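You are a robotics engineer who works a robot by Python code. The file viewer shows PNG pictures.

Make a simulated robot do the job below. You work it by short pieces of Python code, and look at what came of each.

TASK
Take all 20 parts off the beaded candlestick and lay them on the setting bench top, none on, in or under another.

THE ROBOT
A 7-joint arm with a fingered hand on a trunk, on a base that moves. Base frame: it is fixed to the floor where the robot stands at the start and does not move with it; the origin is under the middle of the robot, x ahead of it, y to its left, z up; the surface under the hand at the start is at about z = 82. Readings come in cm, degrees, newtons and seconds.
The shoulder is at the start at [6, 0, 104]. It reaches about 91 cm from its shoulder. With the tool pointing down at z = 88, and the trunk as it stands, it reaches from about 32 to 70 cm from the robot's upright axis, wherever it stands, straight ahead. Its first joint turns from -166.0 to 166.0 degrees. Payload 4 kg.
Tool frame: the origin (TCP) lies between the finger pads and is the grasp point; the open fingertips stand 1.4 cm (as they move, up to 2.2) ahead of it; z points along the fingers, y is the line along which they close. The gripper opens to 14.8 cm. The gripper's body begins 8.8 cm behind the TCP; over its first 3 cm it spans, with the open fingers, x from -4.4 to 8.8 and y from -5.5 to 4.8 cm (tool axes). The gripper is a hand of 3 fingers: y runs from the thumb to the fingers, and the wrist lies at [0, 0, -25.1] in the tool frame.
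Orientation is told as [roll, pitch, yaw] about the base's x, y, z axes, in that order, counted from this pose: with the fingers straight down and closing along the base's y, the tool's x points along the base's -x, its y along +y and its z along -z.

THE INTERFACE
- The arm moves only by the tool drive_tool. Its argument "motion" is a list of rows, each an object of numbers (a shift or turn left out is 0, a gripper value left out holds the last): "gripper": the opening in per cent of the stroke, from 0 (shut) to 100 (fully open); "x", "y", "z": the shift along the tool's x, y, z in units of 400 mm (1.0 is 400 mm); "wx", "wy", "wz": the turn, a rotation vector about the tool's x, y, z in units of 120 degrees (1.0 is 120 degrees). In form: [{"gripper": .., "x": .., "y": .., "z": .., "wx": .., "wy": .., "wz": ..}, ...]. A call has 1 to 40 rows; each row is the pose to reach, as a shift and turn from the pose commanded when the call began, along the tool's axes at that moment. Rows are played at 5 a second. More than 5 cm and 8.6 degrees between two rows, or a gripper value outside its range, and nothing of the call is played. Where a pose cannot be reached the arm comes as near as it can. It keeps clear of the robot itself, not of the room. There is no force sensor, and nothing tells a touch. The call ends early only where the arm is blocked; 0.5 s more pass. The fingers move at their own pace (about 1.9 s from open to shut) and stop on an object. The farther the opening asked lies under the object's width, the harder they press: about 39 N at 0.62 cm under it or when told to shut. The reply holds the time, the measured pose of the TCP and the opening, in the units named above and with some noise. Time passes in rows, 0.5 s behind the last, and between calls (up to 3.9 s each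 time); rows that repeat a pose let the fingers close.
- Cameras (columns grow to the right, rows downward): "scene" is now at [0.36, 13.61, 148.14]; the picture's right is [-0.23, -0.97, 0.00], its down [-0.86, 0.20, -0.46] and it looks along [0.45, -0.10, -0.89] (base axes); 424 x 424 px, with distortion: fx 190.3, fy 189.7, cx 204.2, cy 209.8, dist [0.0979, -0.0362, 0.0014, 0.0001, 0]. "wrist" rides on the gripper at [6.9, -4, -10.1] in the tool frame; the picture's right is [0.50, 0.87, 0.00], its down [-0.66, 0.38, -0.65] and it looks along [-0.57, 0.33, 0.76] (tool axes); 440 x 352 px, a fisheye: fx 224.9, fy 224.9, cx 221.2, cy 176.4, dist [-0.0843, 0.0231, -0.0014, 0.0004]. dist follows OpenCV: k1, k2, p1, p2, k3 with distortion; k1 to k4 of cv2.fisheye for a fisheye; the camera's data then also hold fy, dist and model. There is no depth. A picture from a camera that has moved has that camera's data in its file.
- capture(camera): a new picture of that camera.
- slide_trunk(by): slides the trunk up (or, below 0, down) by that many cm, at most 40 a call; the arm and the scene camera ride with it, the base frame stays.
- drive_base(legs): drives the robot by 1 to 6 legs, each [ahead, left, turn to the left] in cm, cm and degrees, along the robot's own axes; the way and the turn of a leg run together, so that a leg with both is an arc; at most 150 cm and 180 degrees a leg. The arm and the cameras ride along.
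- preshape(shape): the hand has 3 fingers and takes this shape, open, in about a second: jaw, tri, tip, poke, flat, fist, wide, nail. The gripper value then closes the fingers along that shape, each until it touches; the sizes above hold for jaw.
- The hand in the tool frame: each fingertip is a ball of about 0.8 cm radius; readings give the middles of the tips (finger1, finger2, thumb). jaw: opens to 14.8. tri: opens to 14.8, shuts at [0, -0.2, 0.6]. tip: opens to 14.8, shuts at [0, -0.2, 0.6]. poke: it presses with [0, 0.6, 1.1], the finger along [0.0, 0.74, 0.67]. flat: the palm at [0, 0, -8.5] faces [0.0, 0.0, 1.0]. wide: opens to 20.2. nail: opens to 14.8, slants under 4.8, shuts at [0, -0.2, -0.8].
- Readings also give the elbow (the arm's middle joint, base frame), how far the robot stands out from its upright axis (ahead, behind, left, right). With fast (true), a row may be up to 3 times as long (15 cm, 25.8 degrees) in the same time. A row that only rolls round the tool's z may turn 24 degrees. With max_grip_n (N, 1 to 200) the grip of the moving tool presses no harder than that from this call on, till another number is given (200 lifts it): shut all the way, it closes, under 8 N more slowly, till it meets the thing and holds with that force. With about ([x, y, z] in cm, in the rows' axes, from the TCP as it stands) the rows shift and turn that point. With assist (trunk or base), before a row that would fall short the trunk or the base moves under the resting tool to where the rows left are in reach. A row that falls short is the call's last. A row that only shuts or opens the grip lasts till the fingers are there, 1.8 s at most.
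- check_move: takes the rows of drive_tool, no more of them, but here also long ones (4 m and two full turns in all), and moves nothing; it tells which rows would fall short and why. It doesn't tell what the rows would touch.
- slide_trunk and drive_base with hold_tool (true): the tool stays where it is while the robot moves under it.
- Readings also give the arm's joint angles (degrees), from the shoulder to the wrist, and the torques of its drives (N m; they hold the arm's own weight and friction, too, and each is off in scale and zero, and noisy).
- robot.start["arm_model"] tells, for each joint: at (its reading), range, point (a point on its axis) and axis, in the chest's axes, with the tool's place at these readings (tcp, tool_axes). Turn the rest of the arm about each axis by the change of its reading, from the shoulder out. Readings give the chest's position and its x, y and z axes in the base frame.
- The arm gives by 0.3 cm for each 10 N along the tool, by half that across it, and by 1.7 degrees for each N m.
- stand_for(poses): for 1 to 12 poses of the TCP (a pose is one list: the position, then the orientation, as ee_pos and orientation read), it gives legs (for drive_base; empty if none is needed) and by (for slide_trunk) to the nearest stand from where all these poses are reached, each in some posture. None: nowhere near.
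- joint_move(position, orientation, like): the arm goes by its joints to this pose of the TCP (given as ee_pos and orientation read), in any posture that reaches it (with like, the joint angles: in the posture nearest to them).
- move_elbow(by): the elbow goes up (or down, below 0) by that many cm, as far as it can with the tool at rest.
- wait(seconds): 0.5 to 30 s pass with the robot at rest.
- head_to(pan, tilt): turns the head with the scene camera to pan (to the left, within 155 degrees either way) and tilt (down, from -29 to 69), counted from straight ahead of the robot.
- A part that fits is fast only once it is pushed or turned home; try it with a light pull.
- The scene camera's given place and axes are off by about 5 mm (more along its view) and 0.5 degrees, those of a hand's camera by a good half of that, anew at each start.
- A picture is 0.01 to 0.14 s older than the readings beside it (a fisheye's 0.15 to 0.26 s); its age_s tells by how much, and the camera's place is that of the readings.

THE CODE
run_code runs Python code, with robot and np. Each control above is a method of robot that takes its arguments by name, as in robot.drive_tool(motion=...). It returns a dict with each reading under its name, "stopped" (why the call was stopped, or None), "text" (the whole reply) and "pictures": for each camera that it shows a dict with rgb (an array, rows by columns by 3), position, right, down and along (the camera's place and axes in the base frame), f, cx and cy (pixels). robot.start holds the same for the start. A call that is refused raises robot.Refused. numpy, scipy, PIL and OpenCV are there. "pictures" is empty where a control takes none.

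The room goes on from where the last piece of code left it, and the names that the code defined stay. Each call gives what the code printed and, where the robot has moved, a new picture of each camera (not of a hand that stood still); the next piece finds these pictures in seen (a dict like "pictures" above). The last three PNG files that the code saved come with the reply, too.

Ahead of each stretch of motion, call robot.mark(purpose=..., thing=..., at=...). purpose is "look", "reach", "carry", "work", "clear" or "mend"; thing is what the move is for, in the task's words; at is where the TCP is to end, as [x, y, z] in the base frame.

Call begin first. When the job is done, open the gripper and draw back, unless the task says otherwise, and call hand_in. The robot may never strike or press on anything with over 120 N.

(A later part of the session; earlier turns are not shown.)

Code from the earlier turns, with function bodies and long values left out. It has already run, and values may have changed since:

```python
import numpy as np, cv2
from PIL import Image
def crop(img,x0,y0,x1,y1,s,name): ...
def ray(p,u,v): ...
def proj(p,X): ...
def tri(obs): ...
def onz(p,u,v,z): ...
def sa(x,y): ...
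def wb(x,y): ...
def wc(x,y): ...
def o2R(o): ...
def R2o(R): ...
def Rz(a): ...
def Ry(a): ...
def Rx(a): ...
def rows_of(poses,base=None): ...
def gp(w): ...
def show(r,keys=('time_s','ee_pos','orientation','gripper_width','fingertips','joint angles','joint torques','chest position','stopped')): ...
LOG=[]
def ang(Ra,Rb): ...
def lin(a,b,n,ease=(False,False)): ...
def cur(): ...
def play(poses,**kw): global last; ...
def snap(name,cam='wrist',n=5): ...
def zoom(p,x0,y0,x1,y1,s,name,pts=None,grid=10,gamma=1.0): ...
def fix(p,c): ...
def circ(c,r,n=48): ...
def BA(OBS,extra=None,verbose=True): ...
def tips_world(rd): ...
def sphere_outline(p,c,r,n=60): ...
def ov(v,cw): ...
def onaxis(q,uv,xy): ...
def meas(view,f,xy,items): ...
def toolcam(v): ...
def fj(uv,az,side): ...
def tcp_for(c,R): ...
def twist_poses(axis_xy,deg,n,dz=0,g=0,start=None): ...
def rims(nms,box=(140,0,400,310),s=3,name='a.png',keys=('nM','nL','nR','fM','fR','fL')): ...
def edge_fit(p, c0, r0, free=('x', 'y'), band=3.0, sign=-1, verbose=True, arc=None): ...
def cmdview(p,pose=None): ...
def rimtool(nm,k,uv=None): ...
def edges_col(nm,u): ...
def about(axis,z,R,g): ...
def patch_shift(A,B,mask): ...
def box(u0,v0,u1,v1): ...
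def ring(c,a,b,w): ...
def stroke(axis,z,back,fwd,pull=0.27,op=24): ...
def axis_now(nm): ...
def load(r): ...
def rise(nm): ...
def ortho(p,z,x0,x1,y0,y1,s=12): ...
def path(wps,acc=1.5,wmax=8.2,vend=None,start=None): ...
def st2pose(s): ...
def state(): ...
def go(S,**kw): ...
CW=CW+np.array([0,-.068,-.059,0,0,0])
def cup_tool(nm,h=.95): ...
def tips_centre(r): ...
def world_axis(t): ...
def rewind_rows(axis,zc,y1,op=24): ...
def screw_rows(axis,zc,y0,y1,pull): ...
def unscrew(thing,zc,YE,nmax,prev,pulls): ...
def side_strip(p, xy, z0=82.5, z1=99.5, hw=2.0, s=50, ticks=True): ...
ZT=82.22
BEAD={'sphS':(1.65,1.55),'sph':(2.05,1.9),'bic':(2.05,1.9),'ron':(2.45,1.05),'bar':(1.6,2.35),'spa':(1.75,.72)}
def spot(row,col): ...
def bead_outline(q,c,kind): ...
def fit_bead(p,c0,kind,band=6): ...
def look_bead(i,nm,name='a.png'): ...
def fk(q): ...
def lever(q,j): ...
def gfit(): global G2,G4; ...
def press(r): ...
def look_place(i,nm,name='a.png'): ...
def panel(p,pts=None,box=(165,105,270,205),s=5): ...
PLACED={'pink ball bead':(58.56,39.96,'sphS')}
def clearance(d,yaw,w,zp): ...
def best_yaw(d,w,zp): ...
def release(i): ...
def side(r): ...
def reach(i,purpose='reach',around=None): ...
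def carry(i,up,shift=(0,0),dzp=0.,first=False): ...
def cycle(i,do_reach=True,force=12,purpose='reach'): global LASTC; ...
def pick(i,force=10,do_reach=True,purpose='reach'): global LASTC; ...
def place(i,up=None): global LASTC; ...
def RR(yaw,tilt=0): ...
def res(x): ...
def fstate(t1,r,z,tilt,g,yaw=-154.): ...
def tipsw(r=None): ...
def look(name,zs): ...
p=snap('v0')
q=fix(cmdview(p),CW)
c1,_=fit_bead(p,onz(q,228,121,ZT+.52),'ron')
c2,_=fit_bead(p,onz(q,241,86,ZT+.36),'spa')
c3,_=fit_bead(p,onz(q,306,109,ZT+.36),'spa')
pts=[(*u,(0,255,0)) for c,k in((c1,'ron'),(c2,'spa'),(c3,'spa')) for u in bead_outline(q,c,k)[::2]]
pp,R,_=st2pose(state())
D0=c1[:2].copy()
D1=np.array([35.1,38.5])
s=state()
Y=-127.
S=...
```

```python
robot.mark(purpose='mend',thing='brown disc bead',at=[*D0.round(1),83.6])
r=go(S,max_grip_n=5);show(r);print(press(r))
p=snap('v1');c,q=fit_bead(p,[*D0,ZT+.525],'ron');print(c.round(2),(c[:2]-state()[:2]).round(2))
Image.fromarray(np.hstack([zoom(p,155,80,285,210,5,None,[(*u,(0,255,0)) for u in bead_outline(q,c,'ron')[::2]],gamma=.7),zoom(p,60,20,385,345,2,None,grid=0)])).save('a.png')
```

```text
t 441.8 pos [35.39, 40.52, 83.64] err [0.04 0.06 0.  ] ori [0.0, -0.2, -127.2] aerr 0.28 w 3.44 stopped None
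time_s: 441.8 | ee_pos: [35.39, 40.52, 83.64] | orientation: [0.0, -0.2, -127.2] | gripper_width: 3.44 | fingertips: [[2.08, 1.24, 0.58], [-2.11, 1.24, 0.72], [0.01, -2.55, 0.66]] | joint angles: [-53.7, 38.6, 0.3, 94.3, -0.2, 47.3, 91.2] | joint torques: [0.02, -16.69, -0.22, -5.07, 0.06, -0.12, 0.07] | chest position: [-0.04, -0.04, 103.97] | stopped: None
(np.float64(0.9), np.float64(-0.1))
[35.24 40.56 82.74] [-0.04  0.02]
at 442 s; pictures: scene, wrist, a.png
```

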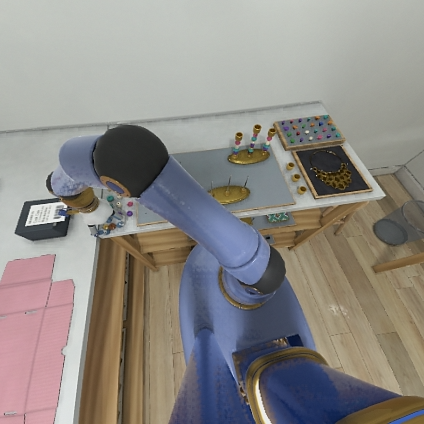

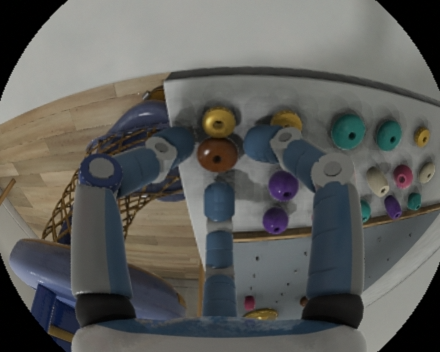

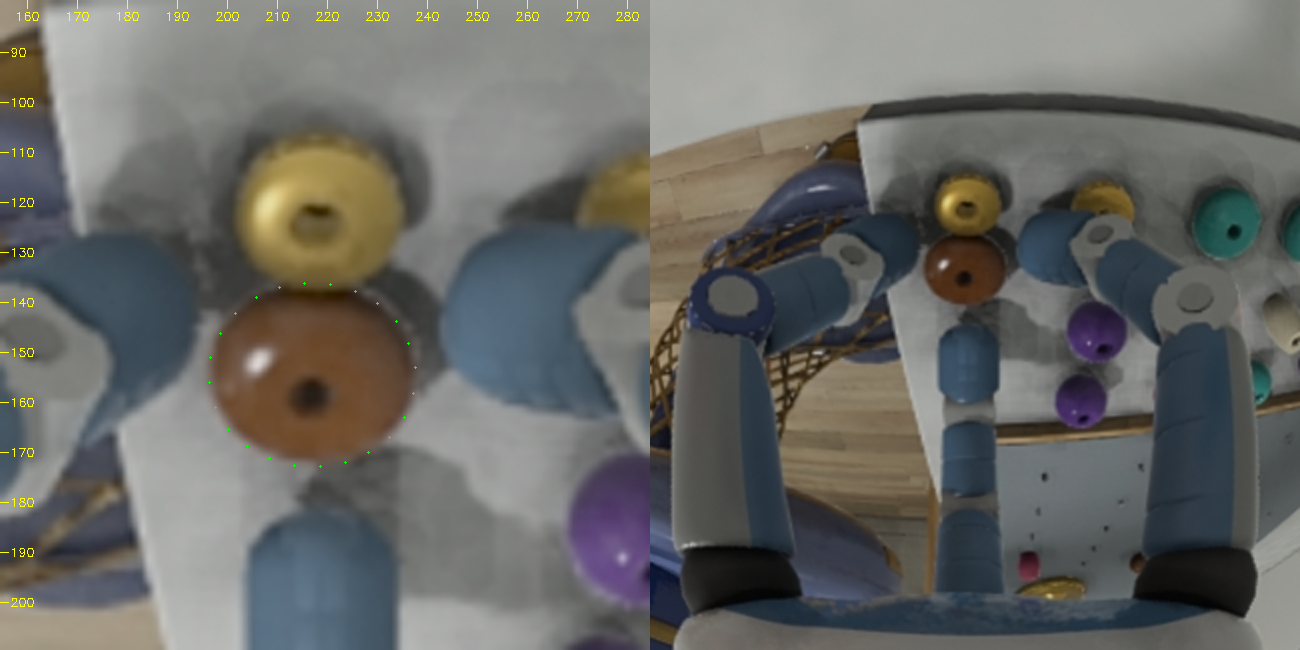

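```python
s=state();s[5]=gp(2.25)
robot.mark(purpose='mend',thing='brown disc bead',at=[*D1.round(1),83.6])
S=[s.copy(),s.copy()]
for f in(.1,.3,.55,.8,.95,1):
    u=s.copy();u[:2]=D0+(D1-D0)*f;u[3]=-127+5*f;S.append(u)
r=go(S);show(r);print(press(r))
p=snap('v2');c,q=fit_bead(p,[*D1,ZT+.525],'ron');print(c.round(2),(c[:2]-state()[:2]).round(2))
Image.fromarray(np.hstack([zoom(p,155,70,285,200,5,None,[(*u,(0,255,0)) for u in bead_outline(q,c,'ron')[::2]],gamma=.7),zoom(p,60,20,385,345,2,None,grid=0)])).save('a.png')
```

```text
t 444.3 pos [35.24, 38.41, 83.67] err [ 0.07 -0.02  0.03] ori [-0.1, 0.0, -122.1] aerr 0.14 w 2.11 stopped None
time_s: 444.3 | ee_pos: [35.24, 38.41, 83.67] | orientation: [-0.1, 0.0, -122.1] | gripper_width: 2.11 | fingertips: [[1.75, 1.01, 0.6], [-1.71, 0.8, 0.63], [-0.02, -1.84, 0.58]] | joint angles: [-51.6, 36.1, 1.5, 99.0, -1.1, 44.9, 85.7] | joint torques: [-0.16, -15.55, -0.18, -4.78, 0.05, 0.04, 0.11] | chest position: [-0.05, -0.04, 103.97] | stopped: None
(np.float64(1.8), np.float64(0.4))
[35.18 38.4  82.74] [ 0.08 -0.1 ]
at 445 s; pictures: scene, wrist, a.png
```

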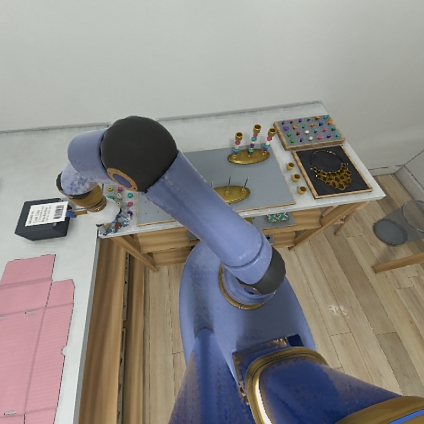

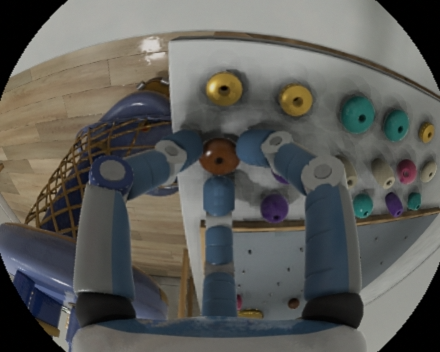

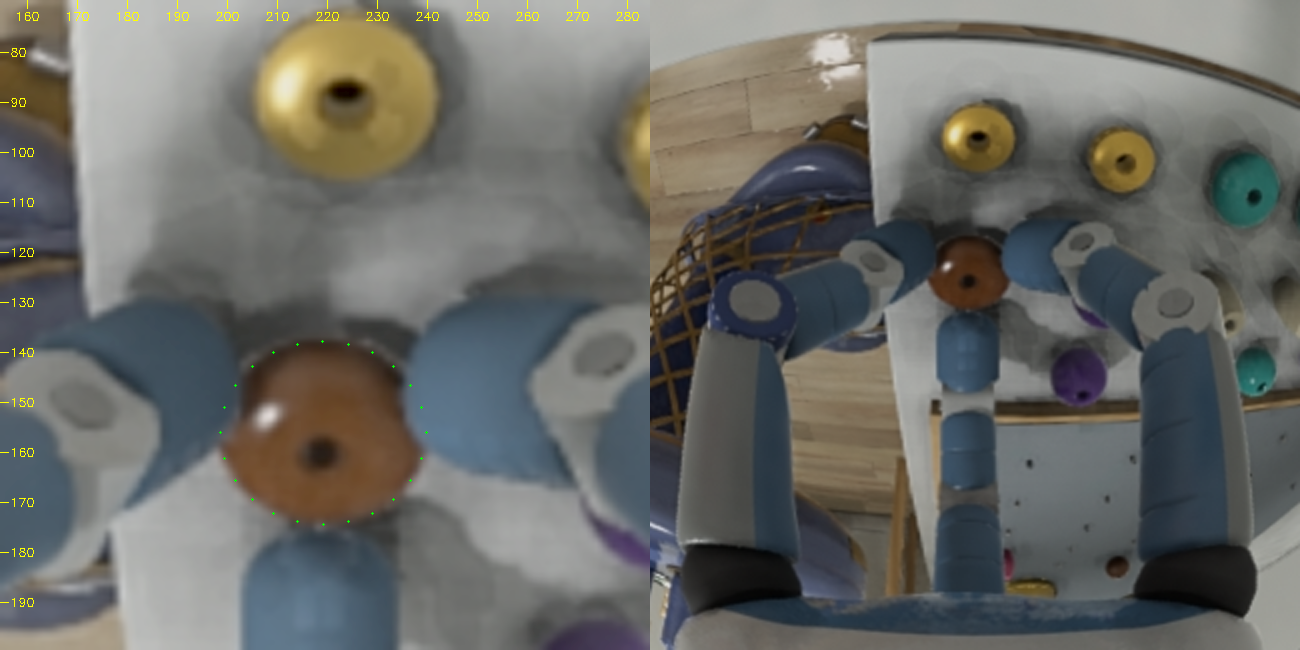

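```python
PLACED['M brown disc bead']=(*c[:2],'ron')
s=state();s[5]=gp(3.3);xy=s[:2]
end=[35.,37.,102.]
robot.mark(purpose='clear',thing='brown disc bead',at=[35.,37.,102.5])
ps,S=path([([*xy,ZT+2.6],s[3],0,s[5],.7,0),([*xy,ZT+7],s[3],0,s[5]+3,2,2),(end,s[3],0,100,3,0)],start=s,vend=.4)
r=go([s]+list(S));show(r)
p=snap('fin_w');sc=snap('fin_s','scene')
Image.fromarray(cv2.resize(p['rgb'],None,fx=3,fy=3,interpolation=cv2.INTER_CUBIC)).save('a.png')
zoom(sc,70,90,400,260,4,'b.png',grid=0)
```

```text
t 447.7 pos [34.99, 36.96, 102.65] err [-0.08  0.03  0.1 ] ori [-0.1, 0.0, -122.1] aerr 0.14 w 10.3 stopped None
time_s: 447.7 | ee_pos: [34.99, 36.96, 102.65] | orientation: [-0.1, 0.0, -122.1] | gripper_width: 10.3 | fingertips: [[5.23, 2.96, 0.61], [-5.16, 3.02, 0.69], [-0.01, -6.07, 0.62]] | joint angles: [-50.6, 20.2, 1.5, 88.0, -0.4, 71.8, 84.4] | joint torques: [0.24, -13.95, -0.35, -6.12, 0.07, 0.04, 0.03] | chest position: [-0.05, -0.03, 103.96] | stopped: None
at 448 s; pictures: scene, wrist, a.png, b.png
```

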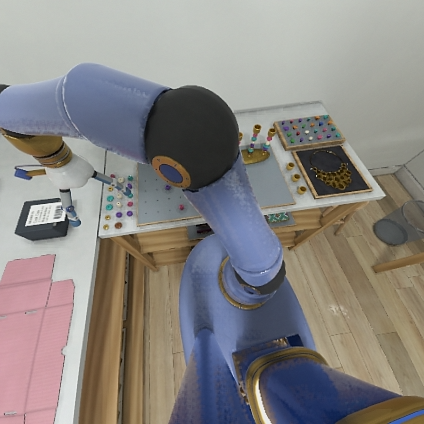

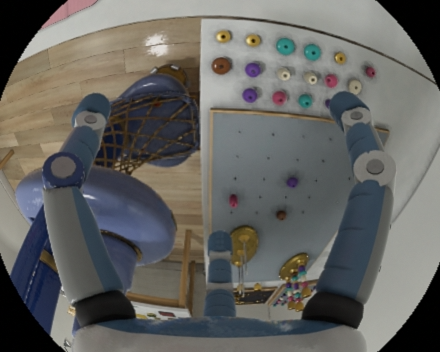

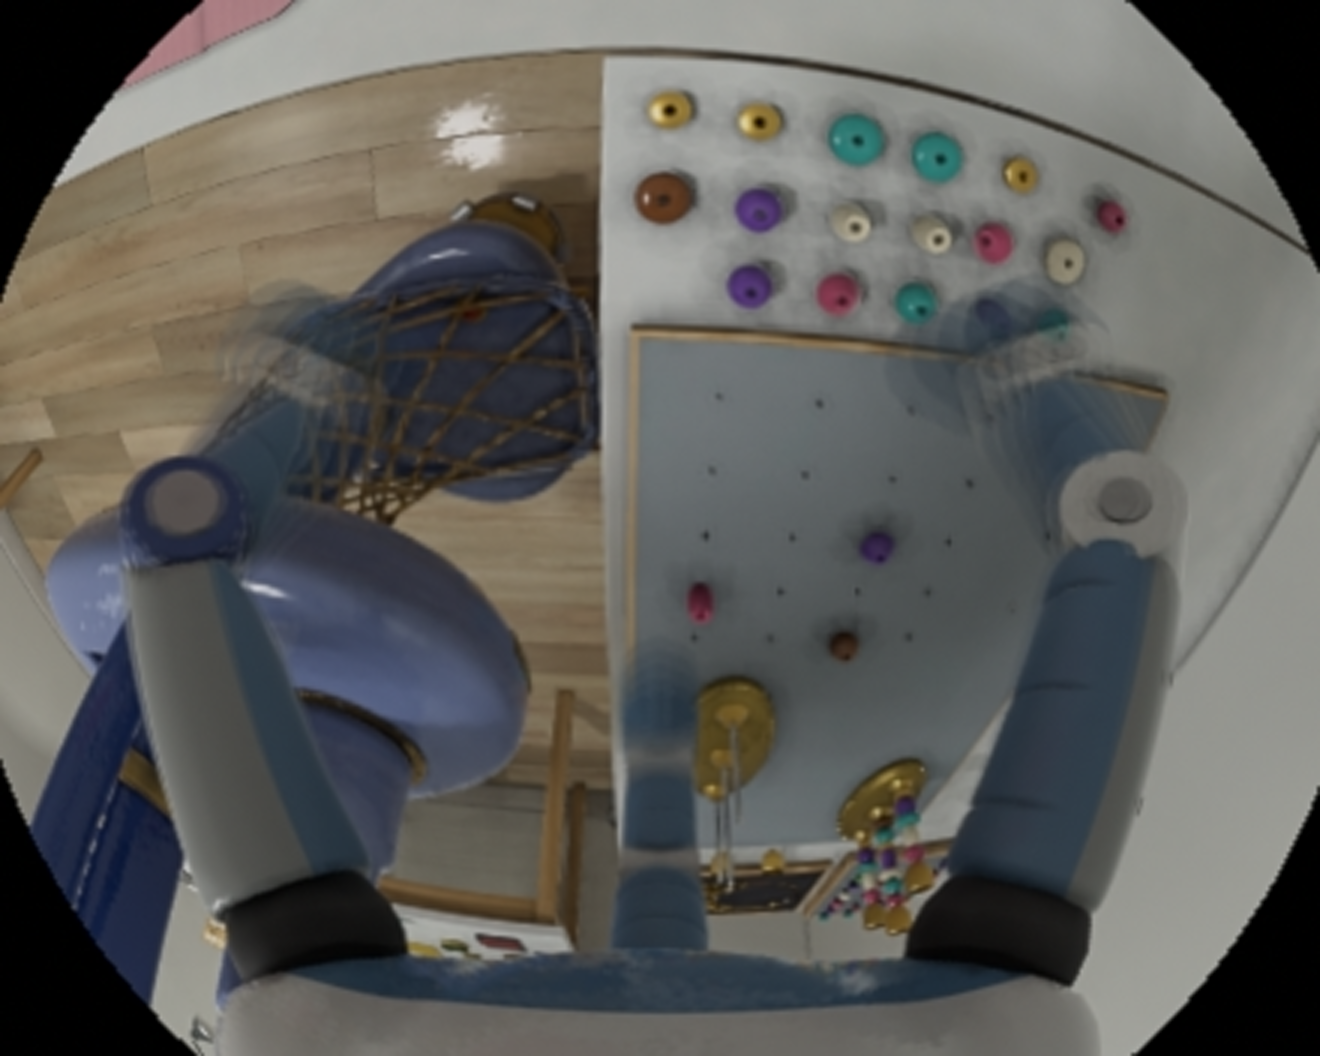

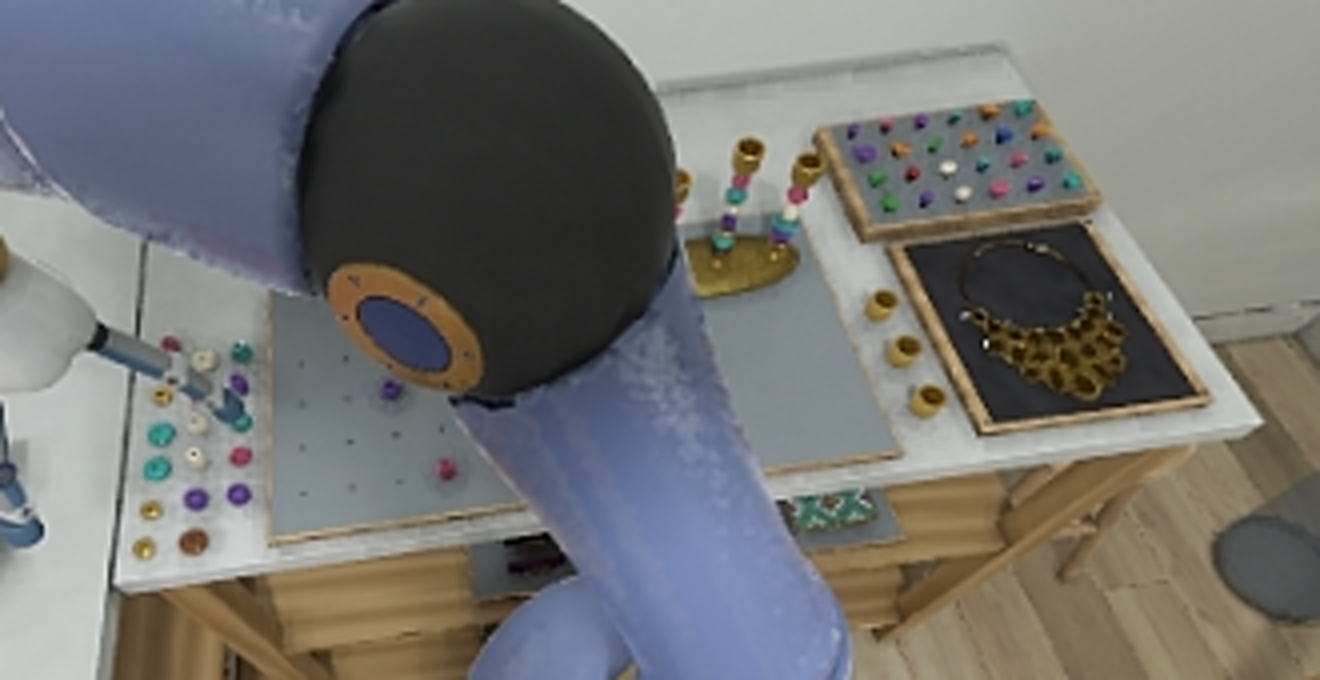

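```python
p=snap('fin_w2');q=fix(cmdview(p),CW)
C={}
for k,(x,y,kind) in PLACED.items():
    C[k]=(fit_bead(p,[x,y,ZT+BEAD[kind][1]/2],kind)[0],kind)
ks=list(C);print(len(ks))
for k in ks:
    g=min((np.linalg.norm(C[k][0][:2]-C[j][0][:2])-BEAD[C[k][1]][0]/2-BEAD[C[j][1]][0]/2,j) for j in ks if j!=k)
    print(k,C[k][0].round(1),'gap',round(g[0],2),g[1])
zoom(p,190,10,410,140,6,'a.png',[(*u,(0,255,0)) for k in ks for u in bead_outline(q,*C[k])[::4]],grid=0,gamma=.8)
zoom(p,200,200,340,320,7,'b.png',grid=0,gamma=.8)
```

```text
17
pink ball bead [58.5 40.  83. ] gap 2.06 M white disc bead
M teal bicone bead [56.5 32.3 83.2] gap 2.18 M white disc bead
M white disc bead [56.1 36.7 82.7] gap 2.06 pink ball bead
M purple barrel bead [51.7 33.3 83.4] gap 2.16 L pink bicone bead
L pink bicone bead [51.2 37.2 83.2] gap 1.75 L white barrel bead
M gold spacer [52.5 41.  82.6] gap 2.11 L pink bicone bead
M teal ball bead [47.3 33.5 83.2] gap 1.96 L white barrel bead
L white barrel bead [47.7 37.3 83.4] gap 1.75 L pink bicone bead
L teal disc bead [47.8 41.1 82.7] gap 1.6 R teal disc bead
R pink bicone bead [43.3 33.7 83.2] gap 1.9 R white barrel bead
R white barrel bead [43.6 37.4 83.4] gap 1.9 R pink bicone bead
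R teal disc bead [43.8 41.5 82.7] gap 1.6 L teal disc bead
L purple ball bead [39.1 34.  83.2] gap 1.78 R purple ball bead
R purple ball bead [39.4 37.8 83.2] gap 1.78 L purple ball bead
L gold spacer [39.5 42.  82.6] gap 2.12 R gold spacer
R gold spacer [35.7 42.6 82.6] gap 2.12 L gold spacer
M brown disc bead [35.2 38.3 82.7] gap 1.96 R purple ball bead
at 448 s; pictures: a.png, b.png
```

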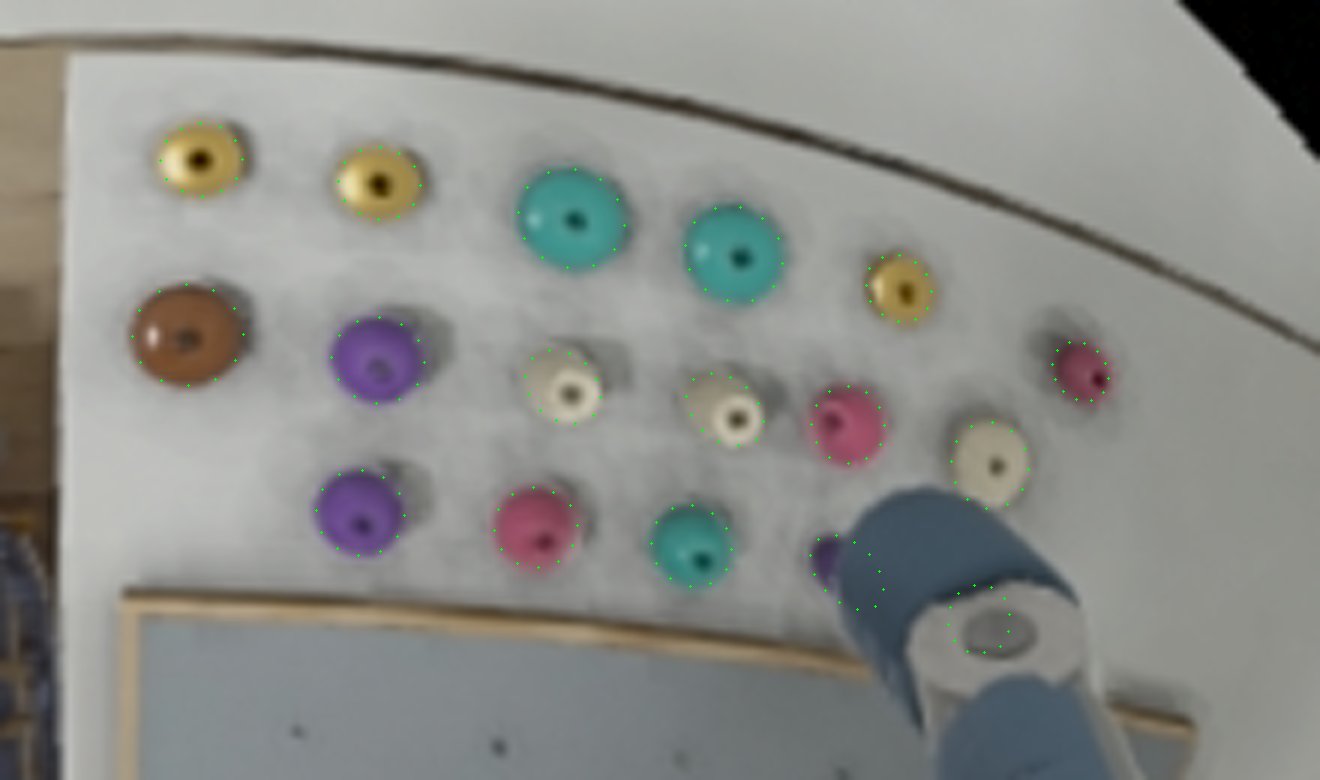

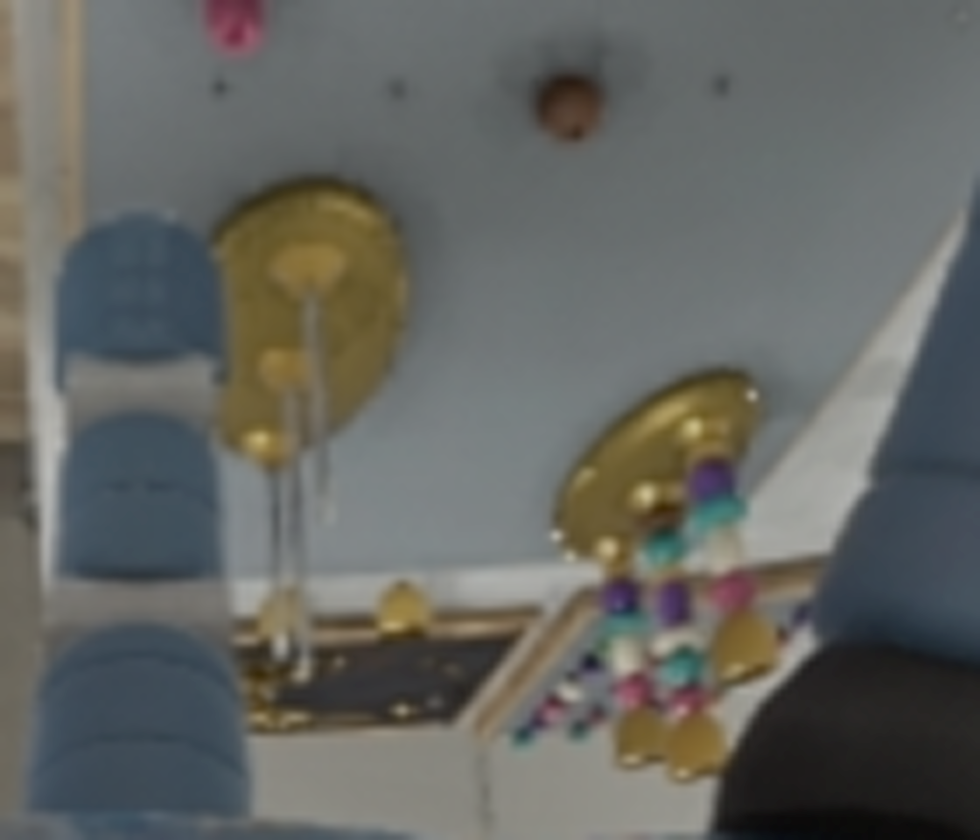

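Request:
hand_in()

```text
Handed in.
```

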